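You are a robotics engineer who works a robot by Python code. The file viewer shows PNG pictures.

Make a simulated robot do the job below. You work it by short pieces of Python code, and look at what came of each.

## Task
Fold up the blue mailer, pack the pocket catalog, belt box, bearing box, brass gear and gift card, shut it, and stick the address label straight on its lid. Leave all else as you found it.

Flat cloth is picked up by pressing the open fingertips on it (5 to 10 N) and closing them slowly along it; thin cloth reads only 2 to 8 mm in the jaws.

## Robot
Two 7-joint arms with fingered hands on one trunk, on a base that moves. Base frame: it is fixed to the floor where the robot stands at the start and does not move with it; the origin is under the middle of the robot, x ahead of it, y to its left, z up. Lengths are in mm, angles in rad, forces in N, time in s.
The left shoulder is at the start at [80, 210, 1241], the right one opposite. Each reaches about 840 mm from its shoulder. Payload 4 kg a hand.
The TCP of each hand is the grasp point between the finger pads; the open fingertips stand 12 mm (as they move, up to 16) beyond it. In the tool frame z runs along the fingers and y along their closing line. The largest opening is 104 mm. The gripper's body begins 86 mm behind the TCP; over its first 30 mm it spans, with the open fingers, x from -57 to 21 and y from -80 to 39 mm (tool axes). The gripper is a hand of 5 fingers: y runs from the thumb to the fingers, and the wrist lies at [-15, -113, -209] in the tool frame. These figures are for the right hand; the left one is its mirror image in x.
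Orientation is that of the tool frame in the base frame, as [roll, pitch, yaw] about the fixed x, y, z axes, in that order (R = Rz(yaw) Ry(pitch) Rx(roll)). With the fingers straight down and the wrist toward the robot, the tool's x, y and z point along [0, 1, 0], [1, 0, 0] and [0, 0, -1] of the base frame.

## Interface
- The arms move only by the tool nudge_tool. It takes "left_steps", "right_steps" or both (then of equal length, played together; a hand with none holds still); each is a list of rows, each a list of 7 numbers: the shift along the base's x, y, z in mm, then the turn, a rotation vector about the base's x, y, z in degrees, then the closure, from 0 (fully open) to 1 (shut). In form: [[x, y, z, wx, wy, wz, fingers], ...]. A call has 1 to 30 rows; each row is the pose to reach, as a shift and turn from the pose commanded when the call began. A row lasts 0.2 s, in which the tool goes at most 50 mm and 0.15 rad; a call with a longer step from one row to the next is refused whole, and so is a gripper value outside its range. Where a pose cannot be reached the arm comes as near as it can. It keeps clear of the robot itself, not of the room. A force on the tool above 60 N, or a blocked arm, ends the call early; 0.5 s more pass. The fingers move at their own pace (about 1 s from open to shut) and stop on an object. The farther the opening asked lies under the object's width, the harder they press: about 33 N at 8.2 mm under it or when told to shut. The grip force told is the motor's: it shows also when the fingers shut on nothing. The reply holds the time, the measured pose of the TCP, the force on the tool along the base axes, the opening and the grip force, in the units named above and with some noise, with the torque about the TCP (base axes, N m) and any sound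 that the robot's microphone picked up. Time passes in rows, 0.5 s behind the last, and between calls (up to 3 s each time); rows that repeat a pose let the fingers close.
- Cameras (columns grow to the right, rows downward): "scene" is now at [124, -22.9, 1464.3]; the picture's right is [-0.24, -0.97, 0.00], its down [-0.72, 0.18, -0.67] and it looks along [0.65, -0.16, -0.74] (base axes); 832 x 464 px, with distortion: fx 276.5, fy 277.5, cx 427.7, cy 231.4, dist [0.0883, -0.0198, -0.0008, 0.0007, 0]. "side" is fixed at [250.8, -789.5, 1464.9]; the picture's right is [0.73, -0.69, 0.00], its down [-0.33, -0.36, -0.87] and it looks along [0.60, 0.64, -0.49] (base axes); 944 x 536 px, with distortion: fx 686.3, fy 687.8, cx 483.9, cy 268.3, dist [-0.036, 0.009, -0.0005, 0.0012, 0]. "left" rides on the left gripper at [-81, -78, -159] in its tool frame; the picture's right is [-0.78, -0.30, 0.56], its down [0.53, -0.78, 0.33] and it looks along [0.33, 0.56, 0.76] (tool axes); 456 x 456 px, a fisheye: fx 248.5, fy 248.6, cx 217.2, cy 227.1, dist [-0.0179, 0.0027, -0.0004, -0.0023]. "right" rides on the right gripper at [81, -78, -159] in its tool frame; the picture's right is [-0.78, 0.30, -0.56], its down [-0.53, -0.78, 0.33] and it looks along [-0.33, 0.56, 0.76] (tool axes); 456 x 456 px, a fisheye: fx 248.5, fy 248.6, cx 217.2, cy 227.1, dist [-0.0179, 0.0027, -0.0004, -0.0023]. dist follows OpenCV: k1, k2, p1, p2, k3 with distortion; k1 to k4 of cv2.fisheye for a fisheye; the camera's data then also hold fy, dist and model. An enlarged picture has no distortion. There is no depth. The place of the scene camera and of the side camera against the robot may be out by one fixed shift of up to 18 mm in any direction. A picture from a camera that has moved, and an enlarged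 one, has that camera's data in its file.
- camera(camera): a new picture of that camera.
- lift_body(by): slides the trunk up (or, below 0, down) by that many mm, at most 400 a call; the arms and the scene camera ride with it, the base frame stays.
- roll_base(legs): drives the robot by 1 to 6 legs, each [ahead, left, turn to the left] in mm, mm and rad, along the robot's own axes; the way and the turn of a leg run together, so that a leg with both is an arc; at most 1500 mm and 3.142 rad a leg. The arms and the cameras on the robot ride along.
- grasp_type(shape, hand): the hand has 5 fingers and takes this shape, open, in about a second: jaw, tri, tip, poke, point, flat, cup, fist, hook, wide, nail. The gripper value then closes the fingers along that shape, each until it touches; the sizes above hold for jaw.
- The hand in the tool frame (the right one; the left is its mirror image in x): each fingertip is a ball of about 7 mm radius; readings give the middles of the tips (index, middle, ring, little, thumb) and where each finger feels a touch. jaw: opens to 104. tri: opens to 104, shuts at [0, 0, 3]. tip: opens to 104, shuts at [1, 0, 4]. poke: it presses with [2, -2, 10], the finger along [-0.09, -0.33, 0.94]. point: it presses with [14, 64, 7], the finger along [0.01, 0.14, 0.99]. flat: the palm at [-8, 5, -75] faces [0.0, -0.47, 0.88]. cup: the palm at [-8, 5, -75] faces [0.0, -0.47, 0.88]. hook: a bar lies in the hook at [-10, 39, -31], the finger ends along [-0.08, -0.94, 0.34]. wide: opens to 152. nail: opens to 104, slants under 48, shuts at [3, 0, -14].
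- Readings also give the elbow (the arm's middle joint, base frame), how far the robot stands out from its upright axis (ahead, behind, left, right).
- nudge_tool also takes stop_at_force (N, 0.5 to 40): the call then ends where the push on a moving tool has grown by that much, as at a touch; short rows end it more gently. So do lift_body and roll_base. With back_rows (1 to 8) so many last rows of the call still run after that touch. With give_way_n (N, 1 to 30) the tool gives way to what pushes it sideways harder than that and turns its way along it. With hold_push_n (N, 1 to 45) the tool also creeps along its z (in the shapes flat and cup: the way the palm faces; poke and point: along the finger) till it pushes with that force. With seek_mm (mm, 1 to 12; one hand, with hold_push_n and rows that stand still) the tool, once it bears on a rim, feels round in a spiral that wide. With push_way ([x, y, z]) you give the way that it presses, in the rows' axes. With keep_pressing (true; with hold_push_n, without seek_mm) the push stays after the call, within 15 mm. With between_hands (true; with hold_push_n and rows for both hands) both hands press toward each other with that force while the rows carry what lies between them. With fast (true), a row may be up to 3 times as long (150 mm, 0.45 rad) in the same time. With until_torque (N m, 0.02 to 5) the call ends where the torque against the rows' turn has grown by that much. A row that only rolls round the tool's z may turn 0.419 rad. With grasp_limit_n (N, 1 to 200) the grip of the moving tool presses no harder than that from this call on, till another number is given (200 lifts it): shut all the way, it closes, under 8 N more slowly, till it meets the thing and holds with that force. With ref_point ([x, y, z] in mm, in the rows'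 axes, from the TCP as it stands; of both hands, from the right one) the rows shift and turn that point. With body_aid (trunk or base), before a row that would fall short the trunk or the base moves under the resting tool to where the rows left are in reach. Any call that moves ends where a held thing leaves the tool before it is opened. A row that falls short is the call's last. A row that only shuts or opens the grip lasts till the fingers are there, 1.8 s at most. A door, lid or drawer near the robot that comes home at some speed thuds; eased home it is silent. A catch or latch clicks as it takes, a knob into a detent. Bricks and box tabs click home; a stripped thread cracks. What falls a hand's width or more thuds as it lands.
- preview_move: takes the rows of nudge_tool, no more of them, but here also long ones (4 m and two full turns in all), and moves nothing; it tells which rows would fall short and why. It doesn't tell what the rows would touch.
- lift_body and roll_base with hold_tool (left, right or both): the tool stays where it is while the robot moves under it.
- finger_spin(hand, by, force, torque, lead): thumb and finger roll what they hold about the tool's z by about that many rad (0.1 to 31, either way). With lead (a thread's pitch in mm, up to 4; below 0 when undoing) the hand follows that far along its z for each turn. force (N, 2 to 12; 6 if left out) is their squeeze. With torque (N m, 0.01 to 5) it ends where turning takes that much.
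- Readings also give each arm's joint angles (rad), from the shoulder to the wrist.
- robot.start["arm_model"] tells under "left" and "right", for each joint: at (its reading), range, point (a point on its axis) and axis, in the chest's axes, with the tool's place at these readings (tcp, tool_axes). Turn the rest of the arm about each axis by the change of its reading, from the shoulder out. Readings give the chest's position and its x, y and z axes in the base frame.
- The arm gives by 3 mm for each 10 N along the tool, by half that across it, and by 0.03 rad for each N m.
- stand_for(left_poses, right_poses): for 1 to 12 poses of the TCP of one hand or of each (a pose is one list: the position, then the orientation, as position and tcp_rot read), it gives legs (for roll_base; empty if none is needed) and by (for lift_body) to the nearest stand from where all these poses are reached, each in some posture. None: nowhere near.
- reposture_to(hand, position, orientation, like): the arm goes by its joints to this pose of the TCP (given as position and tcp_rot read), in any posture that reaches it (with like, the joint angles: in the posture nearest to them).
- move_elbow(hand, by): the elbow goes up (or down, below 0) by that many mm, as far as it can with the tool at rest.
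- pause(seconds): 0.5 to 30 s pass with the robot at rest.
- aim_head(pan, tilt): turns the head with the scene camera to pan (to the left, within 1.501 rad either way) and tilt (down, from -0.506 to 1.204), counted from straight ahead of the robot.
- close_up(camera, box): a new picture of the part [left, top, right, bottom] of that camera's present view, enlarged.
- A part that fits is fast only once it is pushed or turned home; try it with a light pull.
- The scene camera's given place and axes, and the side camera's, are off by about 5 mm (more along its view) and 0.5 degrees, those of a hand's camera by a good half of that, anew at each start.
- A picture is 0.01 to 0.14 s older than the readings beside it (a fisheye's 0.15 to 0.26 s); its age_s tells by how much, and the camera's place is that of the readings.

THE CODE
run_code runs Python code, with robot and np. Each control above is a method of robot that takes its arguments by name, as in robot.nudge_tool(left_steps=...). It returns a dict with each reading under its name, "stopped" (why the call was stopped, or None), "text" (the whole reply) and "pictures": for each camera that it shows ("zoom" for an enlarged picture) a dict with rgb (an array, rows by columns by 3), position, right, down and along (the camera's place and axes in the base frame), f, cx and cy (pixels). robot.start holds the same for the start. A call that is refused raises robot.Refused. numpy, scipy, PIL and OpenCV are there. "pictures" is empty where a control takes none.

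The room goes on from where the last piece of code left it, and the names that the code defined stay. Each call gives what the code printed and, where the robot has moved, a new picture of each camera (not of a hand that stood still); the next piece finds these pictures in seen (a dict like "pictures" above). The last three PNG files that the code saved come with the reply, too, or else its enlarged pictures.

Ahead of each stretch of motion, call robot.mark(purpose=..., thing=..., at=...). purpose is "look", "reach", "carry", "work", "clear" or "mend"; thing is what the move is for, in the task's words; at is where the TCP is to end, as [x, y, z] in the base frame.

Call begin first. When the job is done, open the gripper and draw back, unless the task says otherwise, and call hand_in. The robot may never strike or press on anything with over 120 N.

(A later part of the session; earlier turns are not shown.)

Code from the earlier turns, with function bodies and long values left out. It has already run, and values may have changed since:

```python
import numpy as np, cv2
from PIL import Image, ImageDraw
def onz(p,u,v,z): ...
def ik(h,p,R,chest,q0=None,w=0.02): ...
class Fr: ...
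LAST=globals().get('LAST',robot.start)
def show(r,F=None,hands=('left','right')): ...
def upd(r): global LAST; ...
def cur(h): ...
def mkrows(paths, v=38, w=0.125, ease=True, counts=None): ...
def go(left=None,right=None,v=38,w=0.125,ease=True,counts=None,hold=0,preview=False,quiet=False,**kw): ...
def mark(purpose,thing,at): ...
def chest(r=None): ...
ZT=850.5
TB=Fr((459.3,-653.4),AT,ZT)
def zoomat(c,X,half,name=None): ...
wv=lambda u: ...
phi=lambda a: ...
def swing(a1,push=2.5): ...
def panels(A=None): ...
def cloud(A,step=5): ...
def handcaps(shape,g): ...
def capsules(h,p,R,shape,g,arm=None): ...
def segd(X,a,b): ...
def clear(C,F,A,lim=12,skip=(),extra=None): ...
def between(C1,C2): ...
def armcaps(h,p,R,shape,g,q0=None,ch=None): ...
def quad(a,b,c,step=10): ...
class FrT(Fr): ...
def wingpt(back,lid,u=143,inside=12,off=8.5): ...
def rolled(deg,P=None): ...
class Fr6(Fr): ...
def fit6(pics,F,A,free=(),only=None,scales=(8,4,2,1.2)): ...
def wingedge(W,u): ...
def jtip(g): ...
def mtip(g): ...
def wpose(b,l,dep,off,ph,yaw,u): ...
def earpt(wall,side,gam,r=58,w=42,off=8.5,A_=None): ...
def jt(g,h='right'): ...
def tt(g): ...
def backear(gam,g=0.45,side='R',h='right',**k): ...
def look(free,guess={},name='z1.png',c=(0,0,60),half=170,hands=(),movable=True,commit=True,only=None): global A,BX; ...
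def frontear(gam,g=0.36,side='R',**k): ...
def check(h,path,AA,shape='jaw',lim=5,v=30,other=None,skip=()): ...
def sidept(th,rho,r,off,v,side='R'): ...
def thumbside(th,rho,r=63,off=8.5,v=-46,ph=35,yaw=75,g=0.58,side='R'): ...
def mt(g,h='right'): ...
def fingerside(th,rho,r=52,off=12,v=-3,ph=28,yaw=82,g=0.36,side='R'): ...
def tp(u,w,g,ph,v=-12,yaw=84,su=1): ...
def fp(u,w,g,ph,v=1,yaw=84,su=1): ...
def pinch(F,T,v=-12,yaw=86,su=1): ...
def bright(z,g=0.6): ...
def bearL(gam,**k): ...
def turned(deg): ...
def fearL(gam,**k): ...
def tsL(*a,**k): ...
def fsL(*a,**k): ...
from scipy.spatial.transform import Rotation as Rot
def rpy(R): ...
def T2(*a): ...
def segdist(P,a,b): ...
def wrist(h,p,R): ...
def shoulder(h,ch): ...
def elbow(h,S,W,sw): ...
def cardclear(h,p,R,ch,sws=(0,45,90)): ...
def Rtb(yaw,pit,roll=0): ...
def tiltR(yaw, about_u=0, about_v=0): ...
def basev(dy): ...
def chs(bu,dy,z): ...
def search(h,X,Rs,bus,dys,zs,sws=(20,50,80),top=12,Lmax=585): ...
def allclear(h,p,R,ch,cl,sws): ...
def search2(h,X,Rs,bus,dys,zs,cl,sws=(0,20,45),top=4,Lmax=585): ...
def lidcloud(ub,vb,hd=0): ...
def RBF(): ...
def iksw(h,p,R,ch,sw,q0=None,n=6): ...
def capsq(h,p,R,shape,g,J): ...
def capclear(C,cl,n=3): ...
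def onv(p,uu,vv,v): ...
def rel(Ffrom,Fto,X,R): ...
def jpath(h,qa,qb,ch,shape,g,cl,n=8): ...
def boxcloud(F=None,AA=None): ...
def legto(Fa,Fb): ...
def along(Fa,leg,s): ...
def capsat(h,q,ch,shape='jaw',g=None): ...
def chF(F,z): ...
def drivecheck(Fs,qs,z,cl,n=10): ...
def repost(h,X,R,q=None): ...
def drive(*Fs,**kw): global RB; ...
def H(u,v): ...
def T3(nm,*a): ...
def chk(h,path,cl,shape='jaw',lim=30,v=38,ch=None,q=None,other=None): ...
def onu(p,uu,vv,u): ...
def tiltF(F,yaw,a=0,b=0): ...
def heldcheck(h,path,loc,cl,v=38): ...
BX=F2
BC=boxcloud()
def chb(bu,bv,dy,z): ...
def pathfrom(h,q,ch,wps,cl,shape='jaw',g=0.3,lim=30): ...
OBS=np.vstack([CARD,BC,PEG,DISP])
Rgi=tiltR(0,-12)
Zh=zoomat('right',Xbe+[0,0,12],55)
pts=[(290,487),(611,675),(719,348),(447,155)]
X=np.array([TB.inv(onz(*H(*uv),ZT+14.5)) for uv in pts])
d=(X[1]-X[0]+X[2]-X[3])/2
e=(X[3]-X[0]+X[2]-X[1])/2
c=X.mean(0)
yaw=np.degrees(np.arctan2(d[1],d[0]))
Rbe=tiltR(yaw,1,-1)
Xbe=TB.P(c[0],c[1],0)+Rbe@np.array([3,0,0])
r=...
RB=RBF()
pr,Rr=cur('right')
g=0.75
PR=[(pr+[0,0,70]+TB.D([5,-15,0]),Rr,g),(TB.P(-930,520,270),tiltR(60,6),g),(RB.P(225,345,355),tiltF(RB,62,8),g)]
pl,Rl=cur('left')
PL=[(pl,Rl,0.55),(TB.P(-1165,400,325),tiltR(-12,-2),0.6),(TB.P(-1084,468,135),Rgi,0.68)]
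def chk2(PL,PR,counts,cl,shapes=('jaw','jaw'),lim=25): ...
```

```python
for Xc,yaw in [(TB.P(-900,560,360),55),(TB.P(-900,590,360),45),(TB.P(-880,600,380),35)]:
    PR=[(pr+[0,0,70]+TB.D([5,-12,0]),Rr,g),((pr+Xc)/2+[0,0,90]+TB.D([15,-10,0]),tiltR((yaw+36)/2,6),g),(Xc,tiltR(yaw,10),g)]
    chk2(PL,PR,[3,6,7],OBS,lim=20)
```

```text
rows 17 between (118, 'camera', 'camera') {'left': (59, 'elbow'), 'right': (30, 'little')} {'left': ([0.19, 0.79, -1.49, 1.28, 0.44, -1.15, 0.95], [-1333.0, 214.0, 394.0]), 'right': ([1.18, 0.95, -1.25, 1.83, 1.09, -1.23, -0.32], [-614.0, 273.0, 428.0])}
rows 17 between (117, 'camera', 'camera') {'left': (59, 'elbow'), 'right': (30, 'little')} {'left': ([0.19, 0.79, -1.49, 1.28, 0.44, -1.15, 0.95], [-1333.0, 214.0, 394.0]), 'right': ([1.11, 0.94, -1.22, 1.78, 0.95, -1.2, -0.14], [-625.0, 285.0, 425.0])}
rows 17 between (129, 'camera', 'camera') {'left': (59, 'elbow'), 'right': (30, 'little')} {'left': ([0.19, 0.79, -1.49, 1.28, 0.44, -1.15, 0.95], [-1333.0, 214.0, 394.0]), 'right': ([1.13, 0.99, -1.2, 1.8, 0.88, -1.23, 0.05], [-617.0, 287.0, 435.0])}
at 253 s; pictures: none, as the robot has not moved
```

```python
Xc,yaw=TB.P(-900,585,370),45
PR=[(pr+[0,0,70]+TB.D([5,-12,0]),Rr,g),((pr+Xc)/2+[0,0,90]+TB.D([15,-10,0]),tiltR((yaw+36)/2,6),g),(Xc,tiltR(yaw,10),g)]
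mark('reach','gift card',TB.P(-1083,461,72))
r=go(left=PL,right=PR,counts=[3,6,7],quiet=True); show(r,TB); print(TB.inv(np.array(r['left_elbow'])).round(),TB.inv(np.array(r['right_elbow'])).round())
Zh=zoomat('left',TB.P(-1083,461,80),60); Image.fromarray(Zh['rgb']).resize((912,912),Image.BICUBIC).save('z1.png')
```

```text
t 257.8 stopped: None
  left tcp [-1081.5   468.6   135.2] F [0.3 0.9 0.6] T [-0.03, 0.0, 0.0] gap 34.8 grip 0.1 q [0.2, 0.91, -1.66, 1.3, 0.56, -1.1, 1.07]
  right tcp [-899.9  585.4  371.4] F [-0.5 -0.2  0.5] T [-0.01, -0.04, 0.01] gap 44.3 grip 16.3 q [1.12, 1.0, -1.23, 1.82, 0.98, -1.21, -0.08]
   | right_touch: [[5.8, 25.9, 3.7], [-10.9, 25.8, 4.4], [-23.5, 27.0, 1.4], -, [1.0, -24.0, 3.2]]
   | left joints allow a turn about the tool's z of: [1.92, -1.571]
   | right joints allow a turn about the tool's z of: [1.571, -2.967]
[-1342.   237.   424.] [-615.  290.  440.]
at 258 s; pictures: scene, right, left, side, z1.png
```

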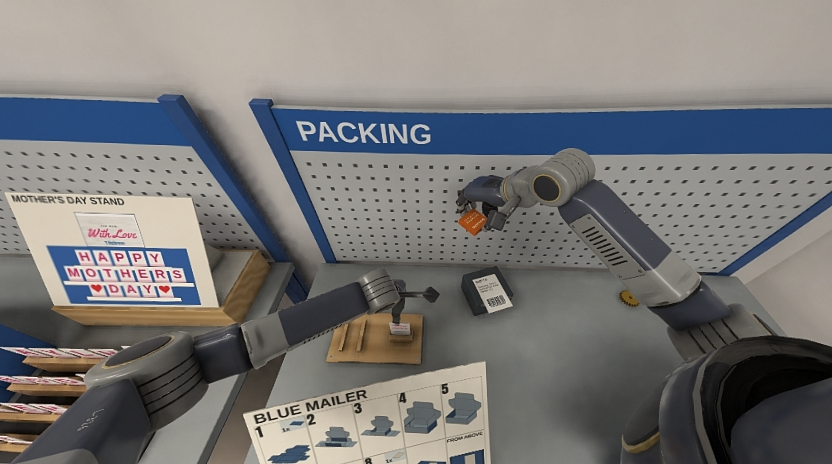

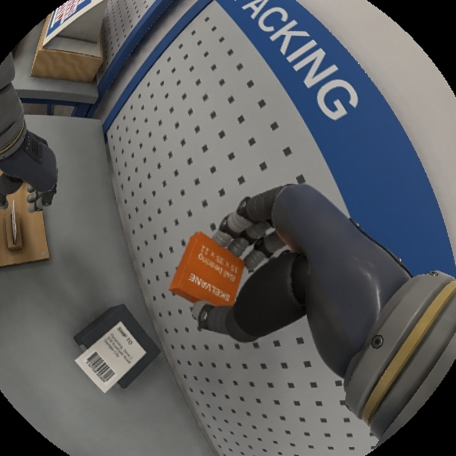

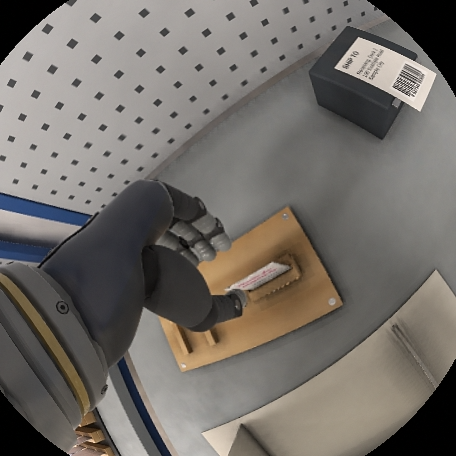

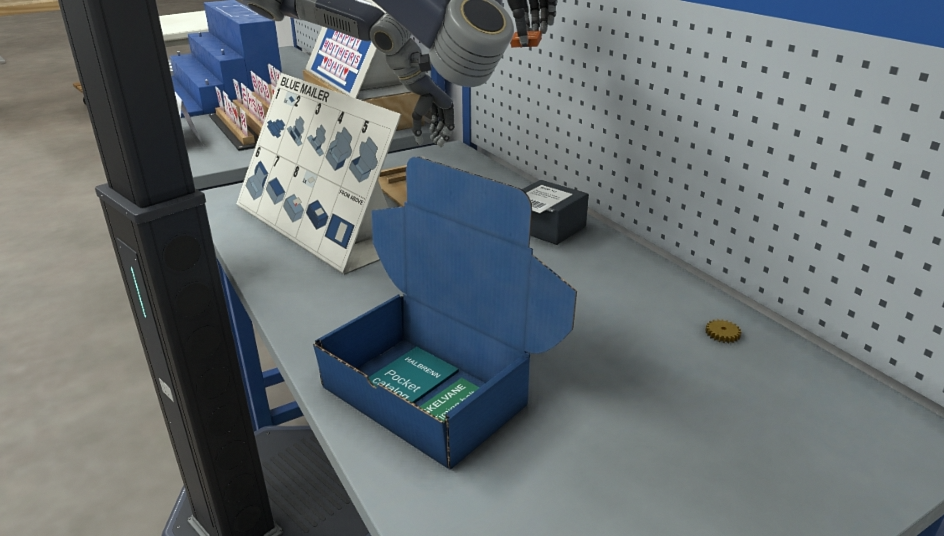

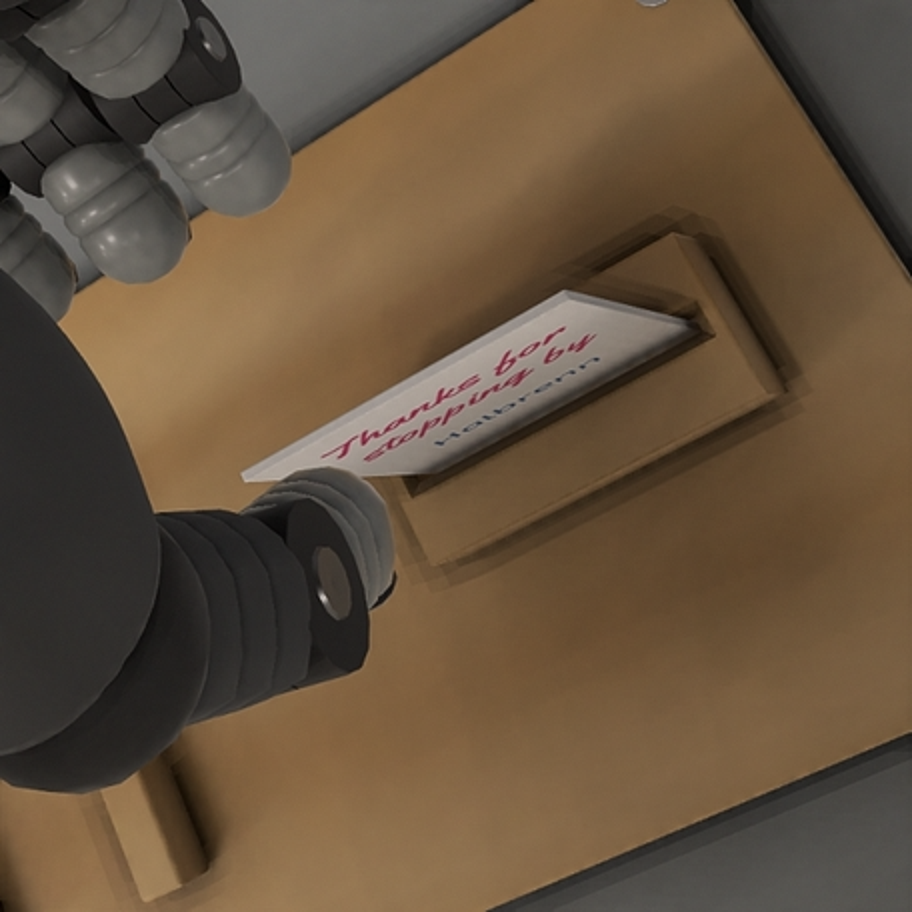

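```python
G=np.array([TB.inv(onz(*H(*uv),ZT+93)) for uv in [(243,476),(567,292)]]); print(G.round(1))
LABV={k:zoomat(k,TB.P(-815,575,77),100) for k in ('scene','right','left','side')}
c=G.mean(0); Rgi=tiltR(0,-10); Xgi=TB.P(c[0]+3,c[1]+0.3,79)
ok,w_=chk('left',[(Xgi,Rgi,0.68)],OBS,lim=25)
if ok and w_>15 and abs(c[1]-461)<6:
    r=go(left=[(Xgi+TB.D([0,2,20]),Rgi,0.68),(Xgi,Rgi,0.7),(Xgi,Rgi,1.0)],counts=[2,2,2],hold=1,quiet=True,grasp_limit_n=10); show(r,TB,hands=('left',)); print(TB.inv(np.array(r['left_elbow'])).round())
Image.fromarray(np.zeros((8,8,3),np.uint8)).save('z1.png')
```

```text
[[-1107.5   463.4    93. ]
 [-1052.7   463.2    93. ]]
rows 2 worst (37, 'forearm') end q [0.17, 0.72, -1.56, 1.16, 0.34, -0.99, 1.04] elbow [-1321.   208.   380.]
t 261.6 stopped: None
  left tcp [-1075.2   464.1    78.3] F [ 0.3 -0.4  0.5] T [-0.0, -0.03, -0.1] gap 0.8 grip 10.1 q [0.16, 0.81, -1.7, 1.16, 0.41, -0.96, 1.14]
   | left_mean force: [-0.2, -0.13, 0.16]
   | left_touch: [[-6.1, -0.6, 4.1], [11.1, -0.8, 4.5], [28.6, -2.3, 1.2], -, [-0.6, -2.7, 2.2]]
   | right_mean force: [0.05, 0.08, -0.71]
   | right_touch: [[6.4, 26.4, 3.8], [-10.7, 26.6, 4.6], [-22.3, 25.7, 1.5], -, [0.3, -23.8, 2.7]]
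   | left joints allow a turn about the tool's z of: [0.698, -1.396]
[-1330.   224.   399.]
at 262 s; pictures: scene, left, side, z1.png
```

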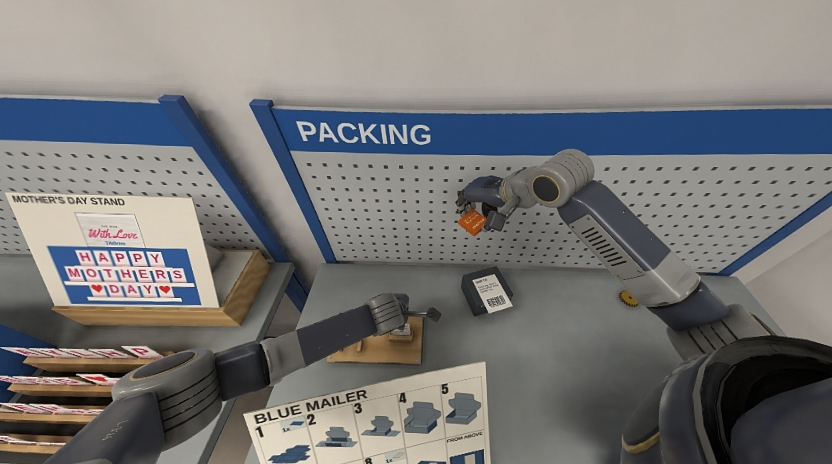

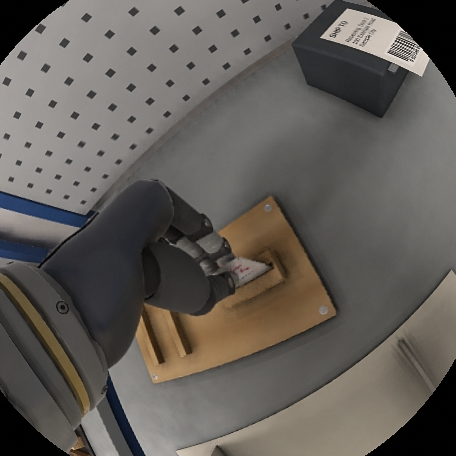

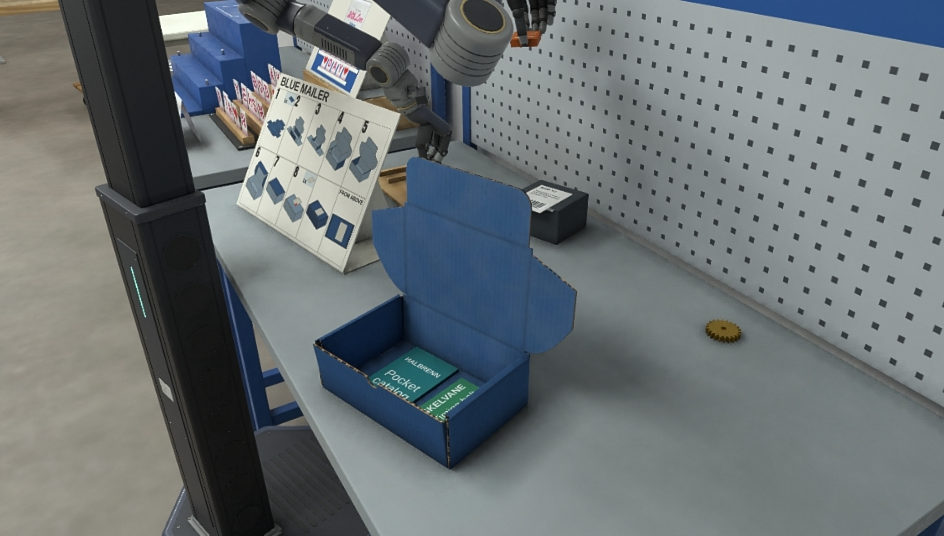

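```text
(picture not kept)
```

```python
pl,Rl=cur('left')
PL=[(pl+[0,0,22],Rl,1.0),(pl+[0,0,70],Rl,1.0),(TB.P(-1140,450,310),tiltR(-15,0),1.0),(RB.P(-200,385,385),tiltF(RB,-55,12),1.0)]
chk('left',PL,OBS,lim=25)
GL=np.array([[x,-1,z] for x in(-25,30) for z in(20,70)]); print(heldcheck('left',PL,GL,OBS))
q=np.array(LAST['left_joint angles'])
for a,b,c in mkrows({'left':PL})['left']: q=ik('left',a,b,chest(),q)[0]
SR2=Fr(TB.P(-395,-60,0)[:2],TB.a+np.radians(20),ZT)
drivecheck([RB,SR2],{'left':q,'right':LAST['right_joint angles']},1456,OBS,n=8)
ch3=chF(SR2,1456)
q1=pathfrom('right',LAST['right_joint angles'],ch3,[(BX.P(20,40,370),tiltF(BX,70,6)),(BX.P(-25,0,260),tiltF(BX,90,6)),(BX.P(-38,14,21),tiltF(BX,90,2))],OBS,g=0.5,lim=10)
q2=pathfrom('right',q1,ch3,[(BX.P(-25,5,130),tiltF(BX,90,4)),(BX.P(250,0,140),tiltF(BX,60,4)),(BX.P(290,200,120),tiltF(BX,30,6)),(TB.P(-372,600,60),tiltR(30,4)),(TB.P(-372,610,12),tiltR(30,0))],OBS,g=0.3,lim=25)
```

```text
rows 13 worst (53, 'forearm') end q [1.51, 0.99, -1.41, 2.22, 1.32, -1.25, -0.43] elbow [-1463.   -34.   441.]
102
[-922.    1.] 16 {'left': (120, 'thumbtip'), 'right': (82, 'elbow')} body -163
[-847.  -10.] 16 {'left': (109, 'thumbtip'), 'right': (74, 'elbow')} body -153
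[-772.  -21.] 17 {'left': (104, 'indextip'), 'right': (77, 'elbow')} body -143
[-697.  -30.] 18 {'left': (105, 'indextip'), 'right': (107, 'elbow')} body -134
[-621.  -39.] 18 {'left': (110, 'middletip'), 'right': (143, 'little')} body -125
[-546.  -47.] 19 {'left': (119, 'middletip'), 'right': (149, 'little')} body -118
[-471.  -54.] 19 {'left': (148, 'ringtip'), 'right': (156, 'little')} body -111
[-395.  -60.] 20 {'left': (124, 'indextip'), 'right': (161, 'little')} body -105
[-529.  140.   21.] [(9, 'indextip'), (9, 'middletip')] 0
right worst (9, 'indextip') [0.77, 0.49, -2.21, 1.38, 0.68, -0.49, -0.42] elbow [-148.  215.  347.]
[-525.  139.   48.] [(17, 'index'), (17, 'middle')] 0
[-522.  138.   75.] [(23, 'palm'), (24, 'wrist')] 0
[-415.  166.  134.] [(27, 'little'), (27, 'littletip')] 4
[-383.  176.  135.] [(25, 'little'), (26, 'littletip')] 10
[-350.  186.  136.] [(23, 'little'), (24, 'littletip')] 13
[-317.  197.  138.] [(20, 'little'), (22, 'littletip')] 12
[-284.  207.  139.] [(19, 'little'), (22, 'littletip')] 12
[-251.  217.  140.] [(43, 'little'), (44, 'ring')] 13
[-255.  251.  137.] [(33, 'index'), (33, 'middle')] 4
right worst (17, 'index') [0.35, 0.78, -1.08, 0.3, 1.23, -0.33, -0.51] elbow [-207.  286.  386.]
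at 262 s; pictures: none, as the robot has not moved
```

```python
SR2=Fr(TB.P(-375,-125,0)[:2],TB.a+np.radians(21),ZT); print(SR2.inv(BX.P(0,0,0)).round())
ch3=chF(SR2,1456)
q0=pathfrom('right',LAST['right_joint angles'],ch3,[(BX.P(0,-10,360),tiltF(BX,80,6))],OBS,g=0.5,lim=20)
ch3=chF(SR2,1346)
q1=pathfrom('right',q0,ch3,[(BX.P(-38,12,100),tiltF(BX,90,4)),(BX.P(-38,14,21),tiltF(BX,90,2))],OBS,g=0.5,lim=10)
q2=pathfrom('right',q1,ch3,[(BX.P(-25,0,125),tiltF(BX,90,6)),(BX.P(150,-10,135),tiltF(BX,70,10)),(BX.P(275,70,130),tiltF(BX,35,10)),(BX.P(300,220,110),tiltF(BX,15,8)),(TB.P(-372,600,60),tiltR(30,4)),(TB.P(-372,610,12),tiltR(30,0))],OBS,g=0.3,lim=25)
q3=pathfrom('right',q2,ch3,[(TB.P(-365,590,70),tiltR(30,4)),(BX.P(300,220,110),tiltF(BX,15,8)),(BX.P(275,70,130),tiltF(BX,35,10)),(BX.P(150,-10,135),tiltF(BX,70,10)),(BX.P(55,10,120),tiltF(BX,90,4)),(BX.P(53,14,27),tiltF(BX,90,2))],OBS,g=0.45,lim=15)
q4=pathfrom('left',q,ch3,[(BX.P(-70,-30,170),tiltF(BX,-90,4,0)),(BX.P(-55,-30,85),tiltF(BX,-90,0,15)),(BX.P(-25,-30,55),tiltF(BX,-90,0,25))],OBS,g=1.0,lim=12)
```

```text
[-12. 287.   0.]
right worst (55, 'indextip') [0.63, 1.17, -1.61, 2.31, 0.96, -1.2, 0.29] elbow [-116.  282.  490.]
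[-529.  140.   21.] [(9, 'indextip'), (9, 'middletip')] 0
right worst (9, 'indextip') [0.87, 0.4, -1.83, 1.64, 0.75, -0.99, -0.69] elbow [-130.  119.  222.]
[-525.  138.   47.] [(16, 'index'), (16, 'middle')] 0
[-327.  195.  134.] [(21, 'littletip'), (22, 'little')] 0
[-312.  214.  133.] [(5, 'little'), (5, 'littletip')] 0
[-296.  234.  132.] [(2, 'ring'), (6, 'ringtip')] 0
[-281.  253.  132.] [(11, 'index'), (13, 'indextip')] 0
right worst (2, 'ring') [0.41, 0.98, -1.21, 0.43, 1.15, -0.55, -0.23] elbow [-178.  265.  324.]
[-281.  253.  132.] [(14, 'index'), (16, 'middle')] 0
[-296.  234.  132.] [(5, 'ring'), (10, 'little')] 0
[-312.  214.  133.] [(7, 'little'), (8, 'littletip')] 0
[-442.  167.   58.] [(11, 'thumb'), (14, 'thumbtip')] 0
[-443.  169.   27.] [(11, 'thumb'), (11, 'thumbbase')] 0
right worst (5, 'ring') [-1.06, -0.22, 0.68, 1.78, 0.72, -1.31, -1.21] elbow [-129.   -3.  206.]
[-622.  124.  222.] [(10, 'little'), (22, 'littletip')] 0
left worst (10, 'little') [0.65, 0.71, -1.91, 1.87, 0.72, -1.38, -0.26] elbow [-780.  -41.  273.]
at 262 s; pictures: none, as the robot has not moved
```

```python
mark('carry','gift card',BX.P(-30,-30,60))
r=go(left=PL,counts=[2,2,7,5],quiet=True); show(r,TB,hands=('left',))
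Zq=zoomat('left',cur('left')[0],70); Image.fromarray(Zq['rgb']).save('z1.png')
if not r['stopped'] and isinstance(r.get('left_touch'),list):
    qs={h:LAST[h+'_joint angles'] for h in('left','right')}; Fa=RBF(); leg=legto(Fa,SR2)
    worst=min(capclear(capsat(h,q_,chF(along(Fa,leg,s),r['chest position'][2])),OBS,1)[0] for h,q_ in qs.items() for s in np.linspace(0,1,21)); print(worst)
    if worst[0]>30:
        mark('carry','bearing box',BX.P(-38,14,21))
        r=drive(SR2); show(r,BX)
```

```text
t 265.7 stopped: None
  left tcp [-1292.9   331.5   387.3] F [0.  0.3 0.6] T [0.01, 0.0, -0.02] gap 0.2 grip 9.8 q [1.54, 1.45, -1.63, 2.22, 1.51, -0.82, -0.35]
   | left_touch: [[-6.8, 0.3, 2.9], [10.9, -1.6, 2.7], [27.7, -3.1, 0.3], -, [-0.5, -1.8, 3.5]]
   | right_touch: [[5.8, 26.6, 4.2], [-11.0, 26.0, 4.3], [-22.8, 25.6, 1.9], -, [0.0, -24.4, 3.6]]
   | left joints allow a turn about the tool's z of: [3.491, -1.396]
(73, 'elbow')
base [-381.3 -128.3    0. ] 21.2 None t 269.8
t 269.8 stopped: None
  left tcp [-202.5   87.4  386.6] F [0.  0.  0.3] T [0.0, 0.01, -0.02] gap 0.2 grip 9.6 q [1.54, 1.45, -1.63, 2.22, 1.51, -0.82, -0.35]
  right tcp [233.5 254.3 371.6] F [-0.1 -0.3 -0.9] T [0.02, 0.01, -0.01] gap 43.5 grip 15.6 q [1.12, 1.0, -1.24, 1.81, 0.98, -1.21, -0.08]
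   | left_touch: [[-5.7, -0.4, 3.7], [10.0, -1.9, 2.6], [26.9, -4.8, 0.3], -, [1.7, -2.2, 2.3]]
   | right_touch: [[6.1, 25.7, 3.8], [-10.2, 25.9, 4.4], [-22.7, 24.8, 4.7], -, [-0.1, -24.0, 2.7]]
at 270 s; pictures: scene, right, left, side, z1.png
```

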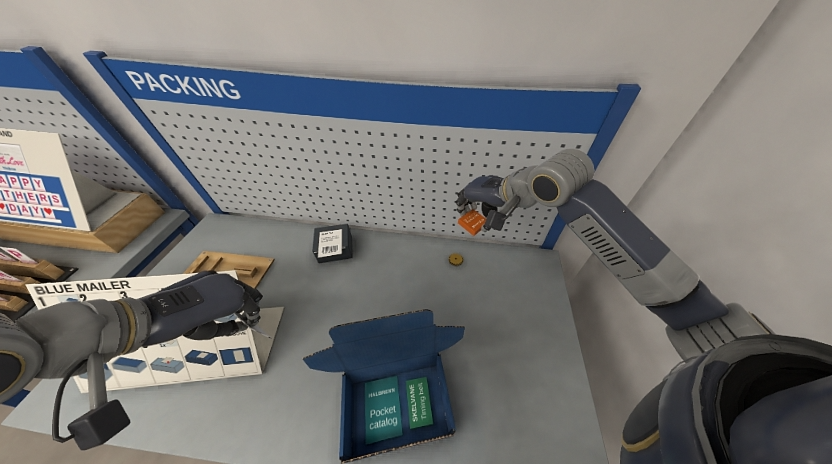

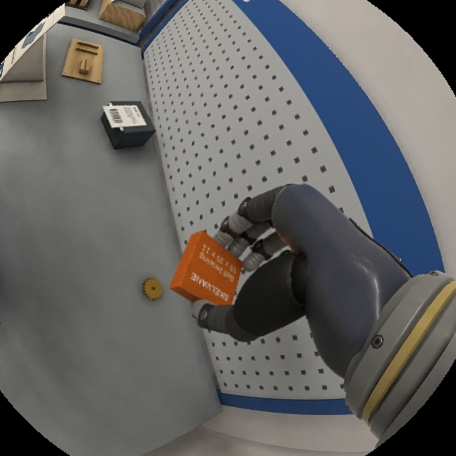

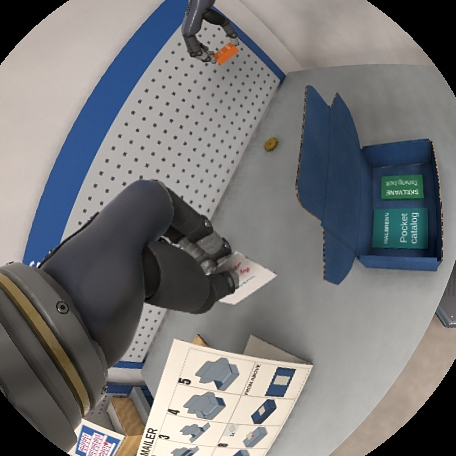

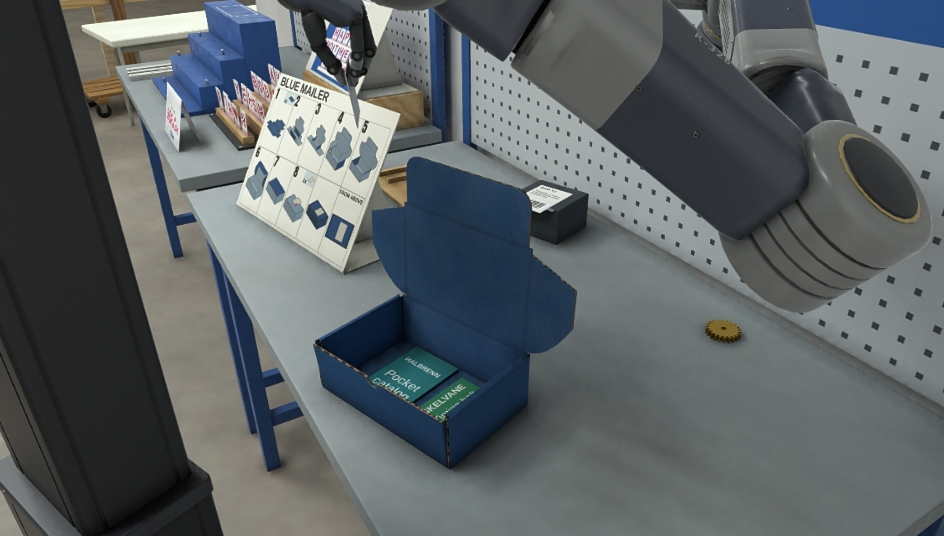

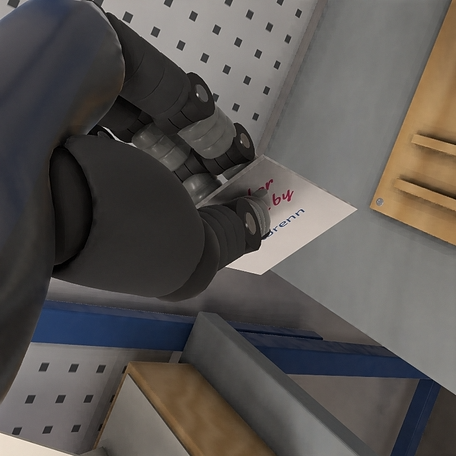

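```python
RB=RBF(); g=0.75
PR=[(BX.P(110,100,365),tiltF(BX,55,8),g),(BX.P(15,-8,345),tiltF(BX,80,7),g),(BX.P(-30,2,225),tiltF(BX,90,6),g)]
PL=[(BX.P(-220,50,385),tiltF(BX,-62,10),1.0),(BX.P(-235,10,375),tiltF(BX,-70,8),1.0),(BX.P(-240,-10,340),tiltF(BX,-75,6),1.0)]
b_,w_=chk2(PL,PR,[6,5,4],OBS,lim=20)
if b_>25 and w_>15:
    r=go(left=PL,right=PR,counts=[6,5,4],quiet=True); show(r,BX)
    if not r['stopped']:
        r=upd(robot.lift_body(by=-110)); show(r,BX,hands=('right',))
        PR=[(BX.P(-37,16,32),tiltF(BX,90,3),g)]
        ok,w_=chk('right',PR,OBS,lim=10)
        if ok and w_>4:
            r=go(right=PR,quiet=True)
            r=upd(robot.nudge_tool(right_steps=[[0,0,-6,0,0,0,g],[0,0,-13,0,0,0,g]],stop_at_force=2.5)); show(r,BX,hands=('right',))
Image.fromarray(np.zeros((8,8,3),np.uint8)).save('z1.png')
```

```text
rows 16 between (136, 'index', 'palm') {'left': (123, 'indextip'), 'right': (41, 'littletip')} {'left': ([1.73, 1.7, -1.92, 2.18, 2.13, -0.81, -1.31], [-852.0, -295.0, 650.0]), 'right': ([0.81, 0.66, -1.87, 1.99, 0.73, -1.08, -0.32], [-115.0, 186.0, 373.0])}
t 274.2 stopped: None
  left tcp [-238.4   -9.4  340.2] F [ 0.5  1.  -0.9] T [-0.01, -0.01, 0.01] gap 0.2 grip 9.9 q [1.83, 1.35, -1.74, 2.19, 1.85, -1.13, -1.14]
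  right tcp [-27.4   5.1 225.6] F [ 0.5 -0.6 -0.1] T [-0.0, -0.01, -0.01] gap 43.6 grip 16.4 q [0.8, 0.74, -1.9, 2.0, 0.76, -1.02, -0.27]
   | left_touch: [[-7.4, 0.3, 2.6], [9.7, -2.4, 3.0], [27.0, -2.7, 0.7], -, [-0.3, -1.5, 2.4]]
   | right_touch: [[5.1, 25.1, 3.8], [-11.0, 26.7, 3.6], [-22.1, 24.7, 4.6], -, [0.0, -24.4, 3.1]]
   | left joints allow a turn about the tool's z of: [3.316, -0.349]
   | right joints allow a turn about the tool's z of: [4.363, -3.491]
t 276.0 stopped: None
  right tcp [-28.1   4.1 116.4] F [ 0.1 -0.7 -0.1] T [0.01, -0.0, -0.03] gap 43.6 grip 16.0 q [0.79, 0.75, -1.9, 2.0, 0.76, -1.02, -0.26]
   | left_touch: [[-6.4, 0.3, 2.6], [10.7, -1.9, 2.7], [26.8, -3.4, 1.0], -, [0.0, -1.9, 2.6]]
   | right_touch: [[5.3, 24.9, 3.3], [-11.0, 25.5, 4.1], [-23.5, 24.7, 4.6], -, [0.2, -23.8, 3.2]]
rows 3 worst (15, 'littletip') end q [0.91, 0.47, -1.9, 1.7, 0.76, -0.97, -0.63] elbow [-126.  134.  232.]
t 278.2 stopped: stopped in row 2 (right hand): the force on the tool changed by as much as was asked; the commanded pose now lies on the row's line, as far along as the tool got
  right tcp [-40.4  15.8  26.2] F [-0.3  0.1 -0.2] T [0.03, 0.04, 0.02] gap 43.1 grip 16.2 q [0.75, 0.67, -1.97, 1.69, 0.8, -0.8, -0.42]
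   | left_touch: [[-5.7, 0.3, 3.1], [9.7, -2.1, 2.9], [26.9, -2.5, 0.8], -, [-0.9, -1.9, 2.6]]
   | right_touch: [[6.3, 26.2, 3.6], [-10.5, 26.0, 3.1], [-22.3, 24.8, 3.8], -, [-0.2, -24.6, 3.2]]
   | right joints allow a turn about the tool's z of: [4.189, -3.142]
   | stopped in row 2 (right hand): the force on the tool changed by as much as was asked; the commanded pose now lies on the row's line, as far along as the tool got
at 278 s; pictures: scene, right, left, side, z1.png
```

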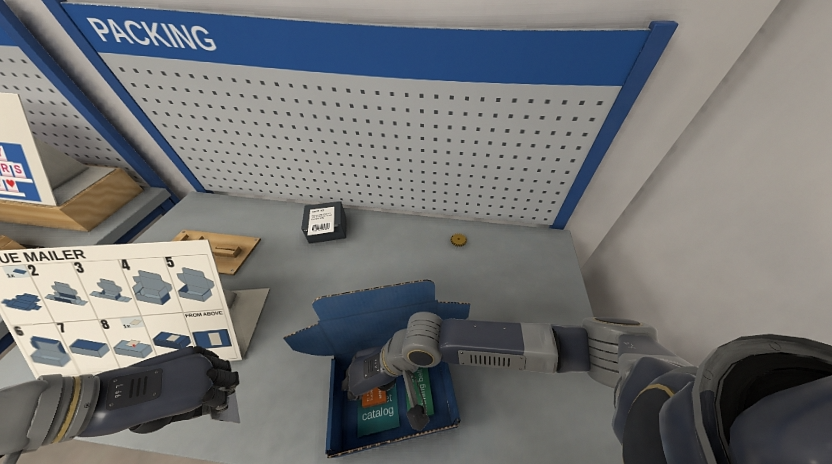

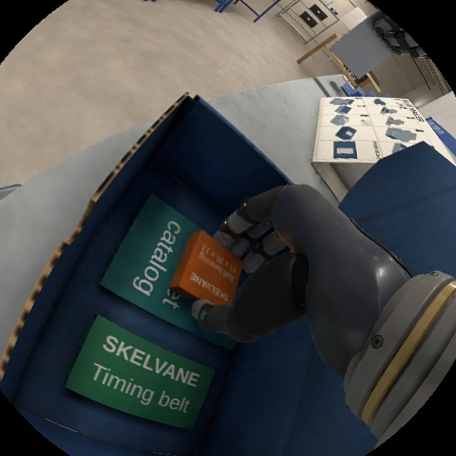

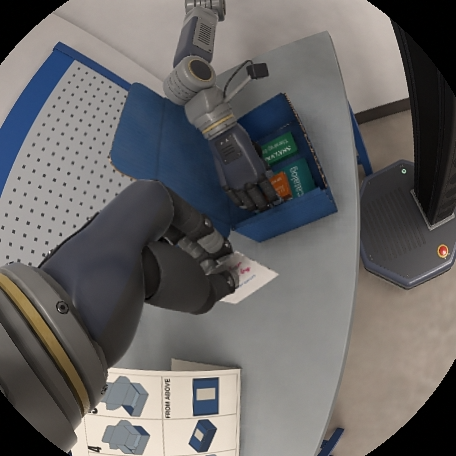

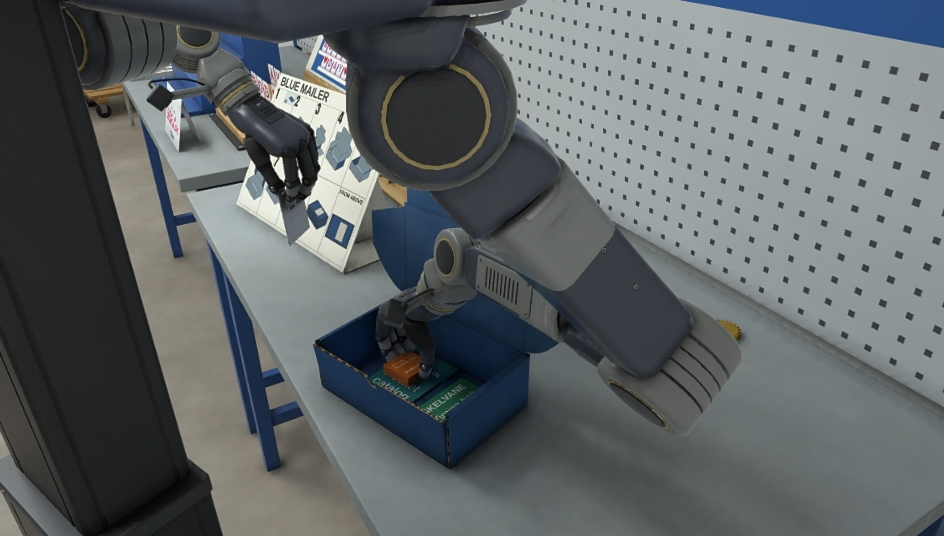

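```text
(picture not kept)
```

```python
print(capclear(capsat('right',LAST['right_joint angles'],chest(),g=0.55),BC,5),BX.inv(np.array(LAST['right_elbow'])).round())
pr,Rr=cur('right'); Rge=tiltR(32,0); Xge=TB.P(-372.5,610,0)+Rge@np.array([2.5,0,0])
PR=[(pr,Rr,0.4),(pr+[0,0,45]+BX.D([0,-4,0]),Rr,0.4),(BX.P(-15,-8,125),tiltF(BX,90,7),0.35),(BX.P(150,-25,135),tiltF(BX,72,10),0.3),(BX.P(280,5,135),tiltF(BX,42,12),0.25),(BX.P(325,200,115),tiltF(BX,20,10),0.25),(Xge+TB.D([8,-30,85]),tiltR(32,4),0.25),(Xge+[0,0,45],Rge,0.25)]
ok,w_=chk('right',PR[1:],OBS,lim=18,v=42)
if ok and w_>10:
    mark('reach','brass gear',Xge+[0,0,12])
    r=go(right=PR,counts=[2,2,2,4,5,5,5,2],quiet=True); show(r,TB,hands=('right',)); print(TB.inv(np.array(r['right_elbow'])).round())
    Zh=zoomat('right',Xge+[0,0,9],50); Image.fromarray(Zh['rgb']).resize((912,912),Image.BICUBIC).save('z1.png')
```

```text
[(15, 'indextip'), (15, 'littletip'), (15, 'middletip'), (15, 'palm'), (16, 'index')] [359. -60. 265.]
[-532.  140.   39.] [(17, 'palm'), (18, 'index')] 0 0 None
rows 24 worst (17, 'palm') end q [0.53, 1.03, -1.33, 0.61, 1.15, -0.62, -0.15] elbow [-156.  271.  337.]
t 283.3 stopped: None
  right tcp [-234.   225.8  134.8] F [-0.4  0.2 -1. ] T [0.03, 0.02, 0.0] gap 79.3 grip 0.0 q [1.87, 1.62, -2.53, 2.23, 0.48, -0.03, 0.22]
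   | left_touch: [[-6.6, -0.1, 3.9], [9.9, -1.4, 3.2], [27.1, -3.2, 0.8], -, [-0.2, -3.5, 2.8]]
   | right hand out of reach, approached as far as the arm can: row 16 (row 16: joint 1, 3 at its end (1 is at the shoulder); short by 14.0 mm and 0.052 rad)
   | right joints allow a turn about the tool's z of: [0.0, -0.524]
[ 84.  33. 519.]
at 283 s; pictures: scene, right, side, z1.png
```

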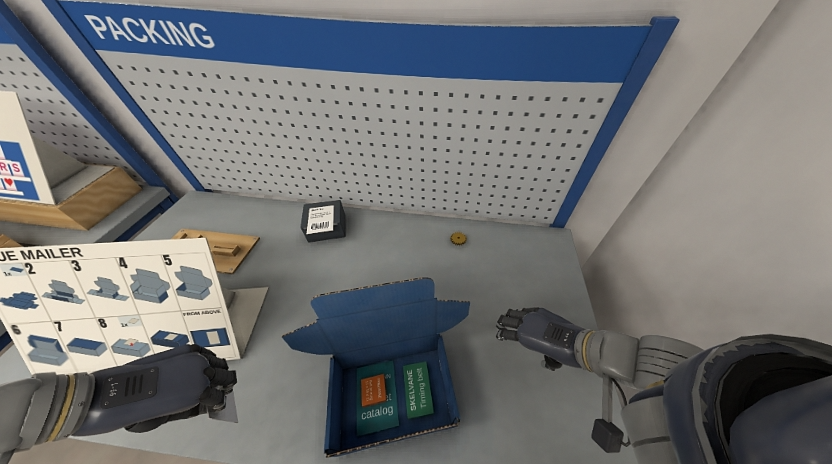

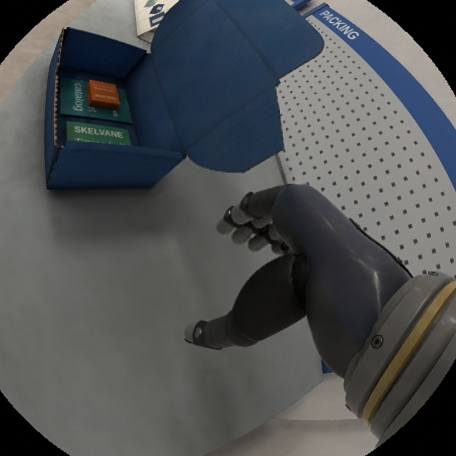

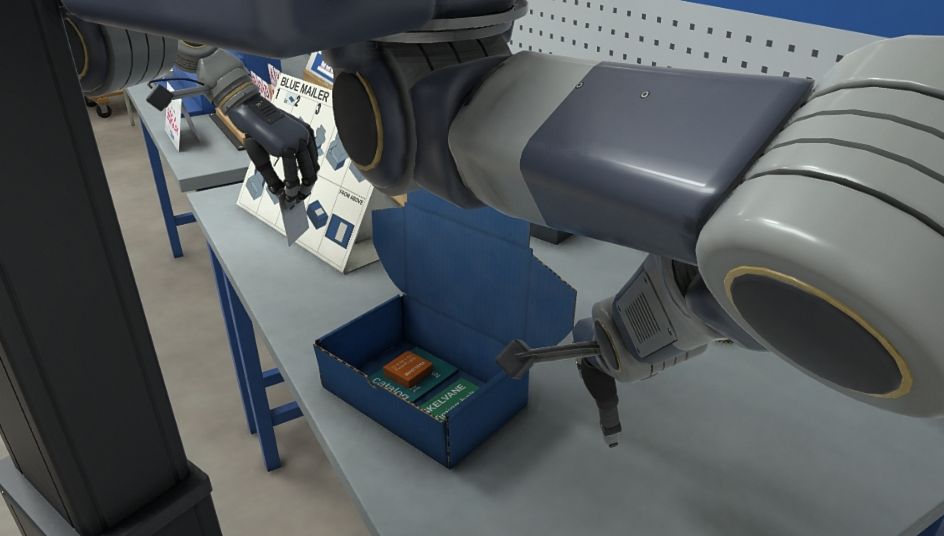

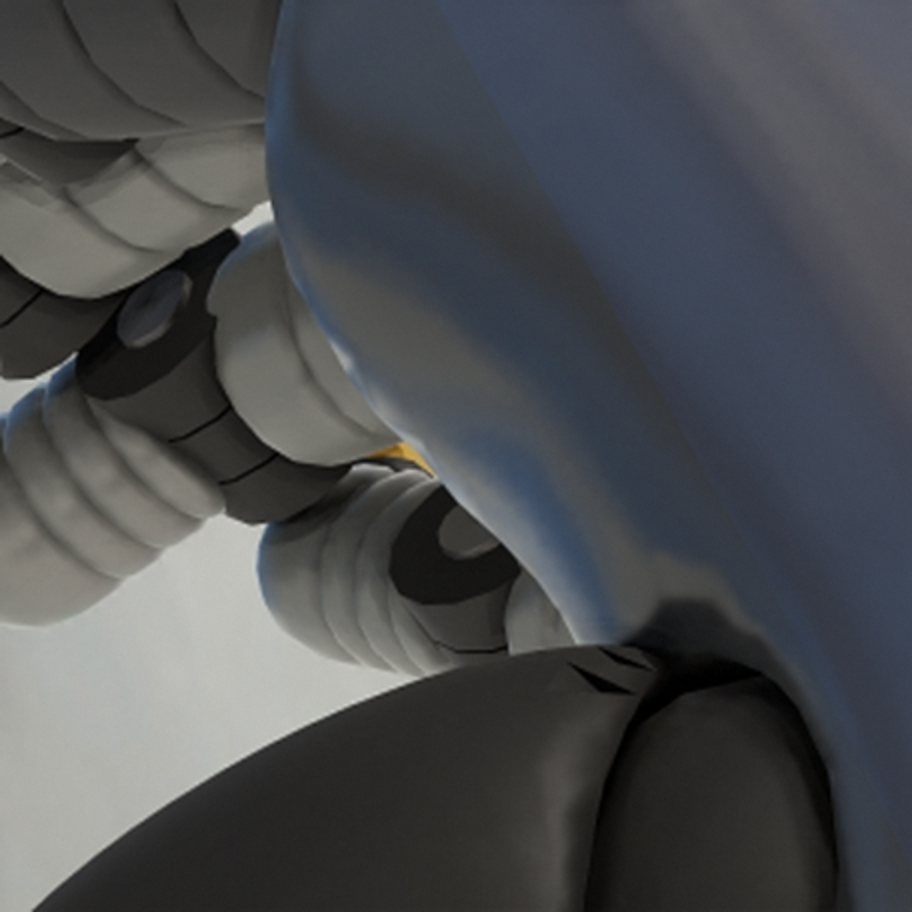

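```python
def prev(left=None,right=None,counts=None,v=38):
    o=mkrows({h:p for h,p in (('left',left),('right',right)) if p},counts=counts,v=v); kw={}
    for h,rows in o.items():
        p0,R0=cur(h); kw[h+'_steps']=[[*map(float,a-p0),*map(float,np.degrees(Rot.from_matrix(b@R0.T).as_rotvec())),float(c)] for a,b,c in rows]
    t=robot.preview_move(**kw)['text']; return t
PR=[(BX.P(318,200,115),tiltF(BX,25,10),0.25),(Xge+TB.D([8,-30,85]),tiltR(32,4),0.25),(Xge+[0,0,45],Rge,0.25)]
t=prev(right=PR); print(t[:700]); chk('right',PR,OBS,lim=18)
Image.fromarray(np.zeros((8,8,3),np.uint8)).save('z1.png')
```

```text
every row is in reach
right fingertips at the last pose, as now bent (base frame): [[1173.0, -387.0, 892.0], [1178.0, -403.0, 892.0], [1184.0, -418.0, 896.0], [1190.0, -432.0, 910.0], [1087.0, -425.0, 893.0]]
rows 13 worst (46, 'little') end q [0.52, 1.03, -1.29, 0.62, 1.12, -0.64, -0.15] elbow [-156.  269.  329.]
at 283 s; pictures: scene, side, z1.png
```

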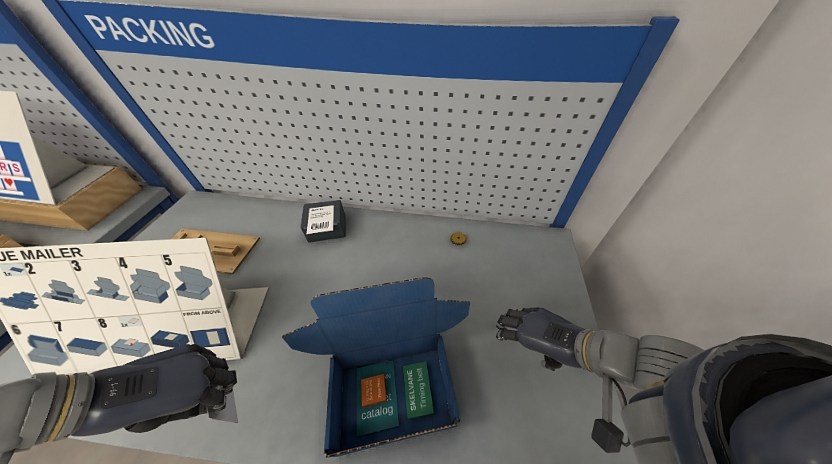

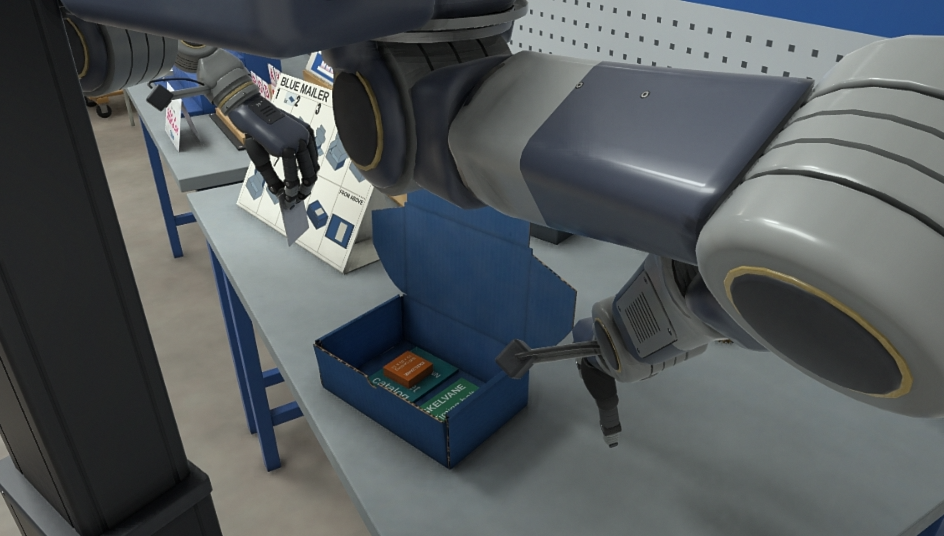

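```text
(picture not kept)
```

```python
r=go(right=PR,quiet=True); show(r,TB,hands=('right',)); print(TB.inv(np.array(r['right_elbow'])).round())
Zh=zoomat('right',Xge+[0,0,9],50); Image.fromarray(Zh['rgb']).resize((912,912),Image.BICUBIC).save('z1.png')
```

```text
t 286.3 stopped: None
  right tcp [-377.9  610.5   43.5] F [-0.1  0.3 -0.2] T [0.02, -0.02, -0.03] gap 79.3 grip 0.0 q [0.53, 1.2, -1.86, 0.64, 1.61, -0.46, -0.06]
   | left_touch: [[-6.9, 0.4, 4.3], [9.9, -2.5, 2.9], [27.0, -5.0, 0.3], -, [0.4, -2.8, 3.2]]
   | right joints allow a turn about the tool's z of: [0.0, 0.0]
[-148.  301.  388.]
at 286 s; pictures: scene, right, side, z1.png
```

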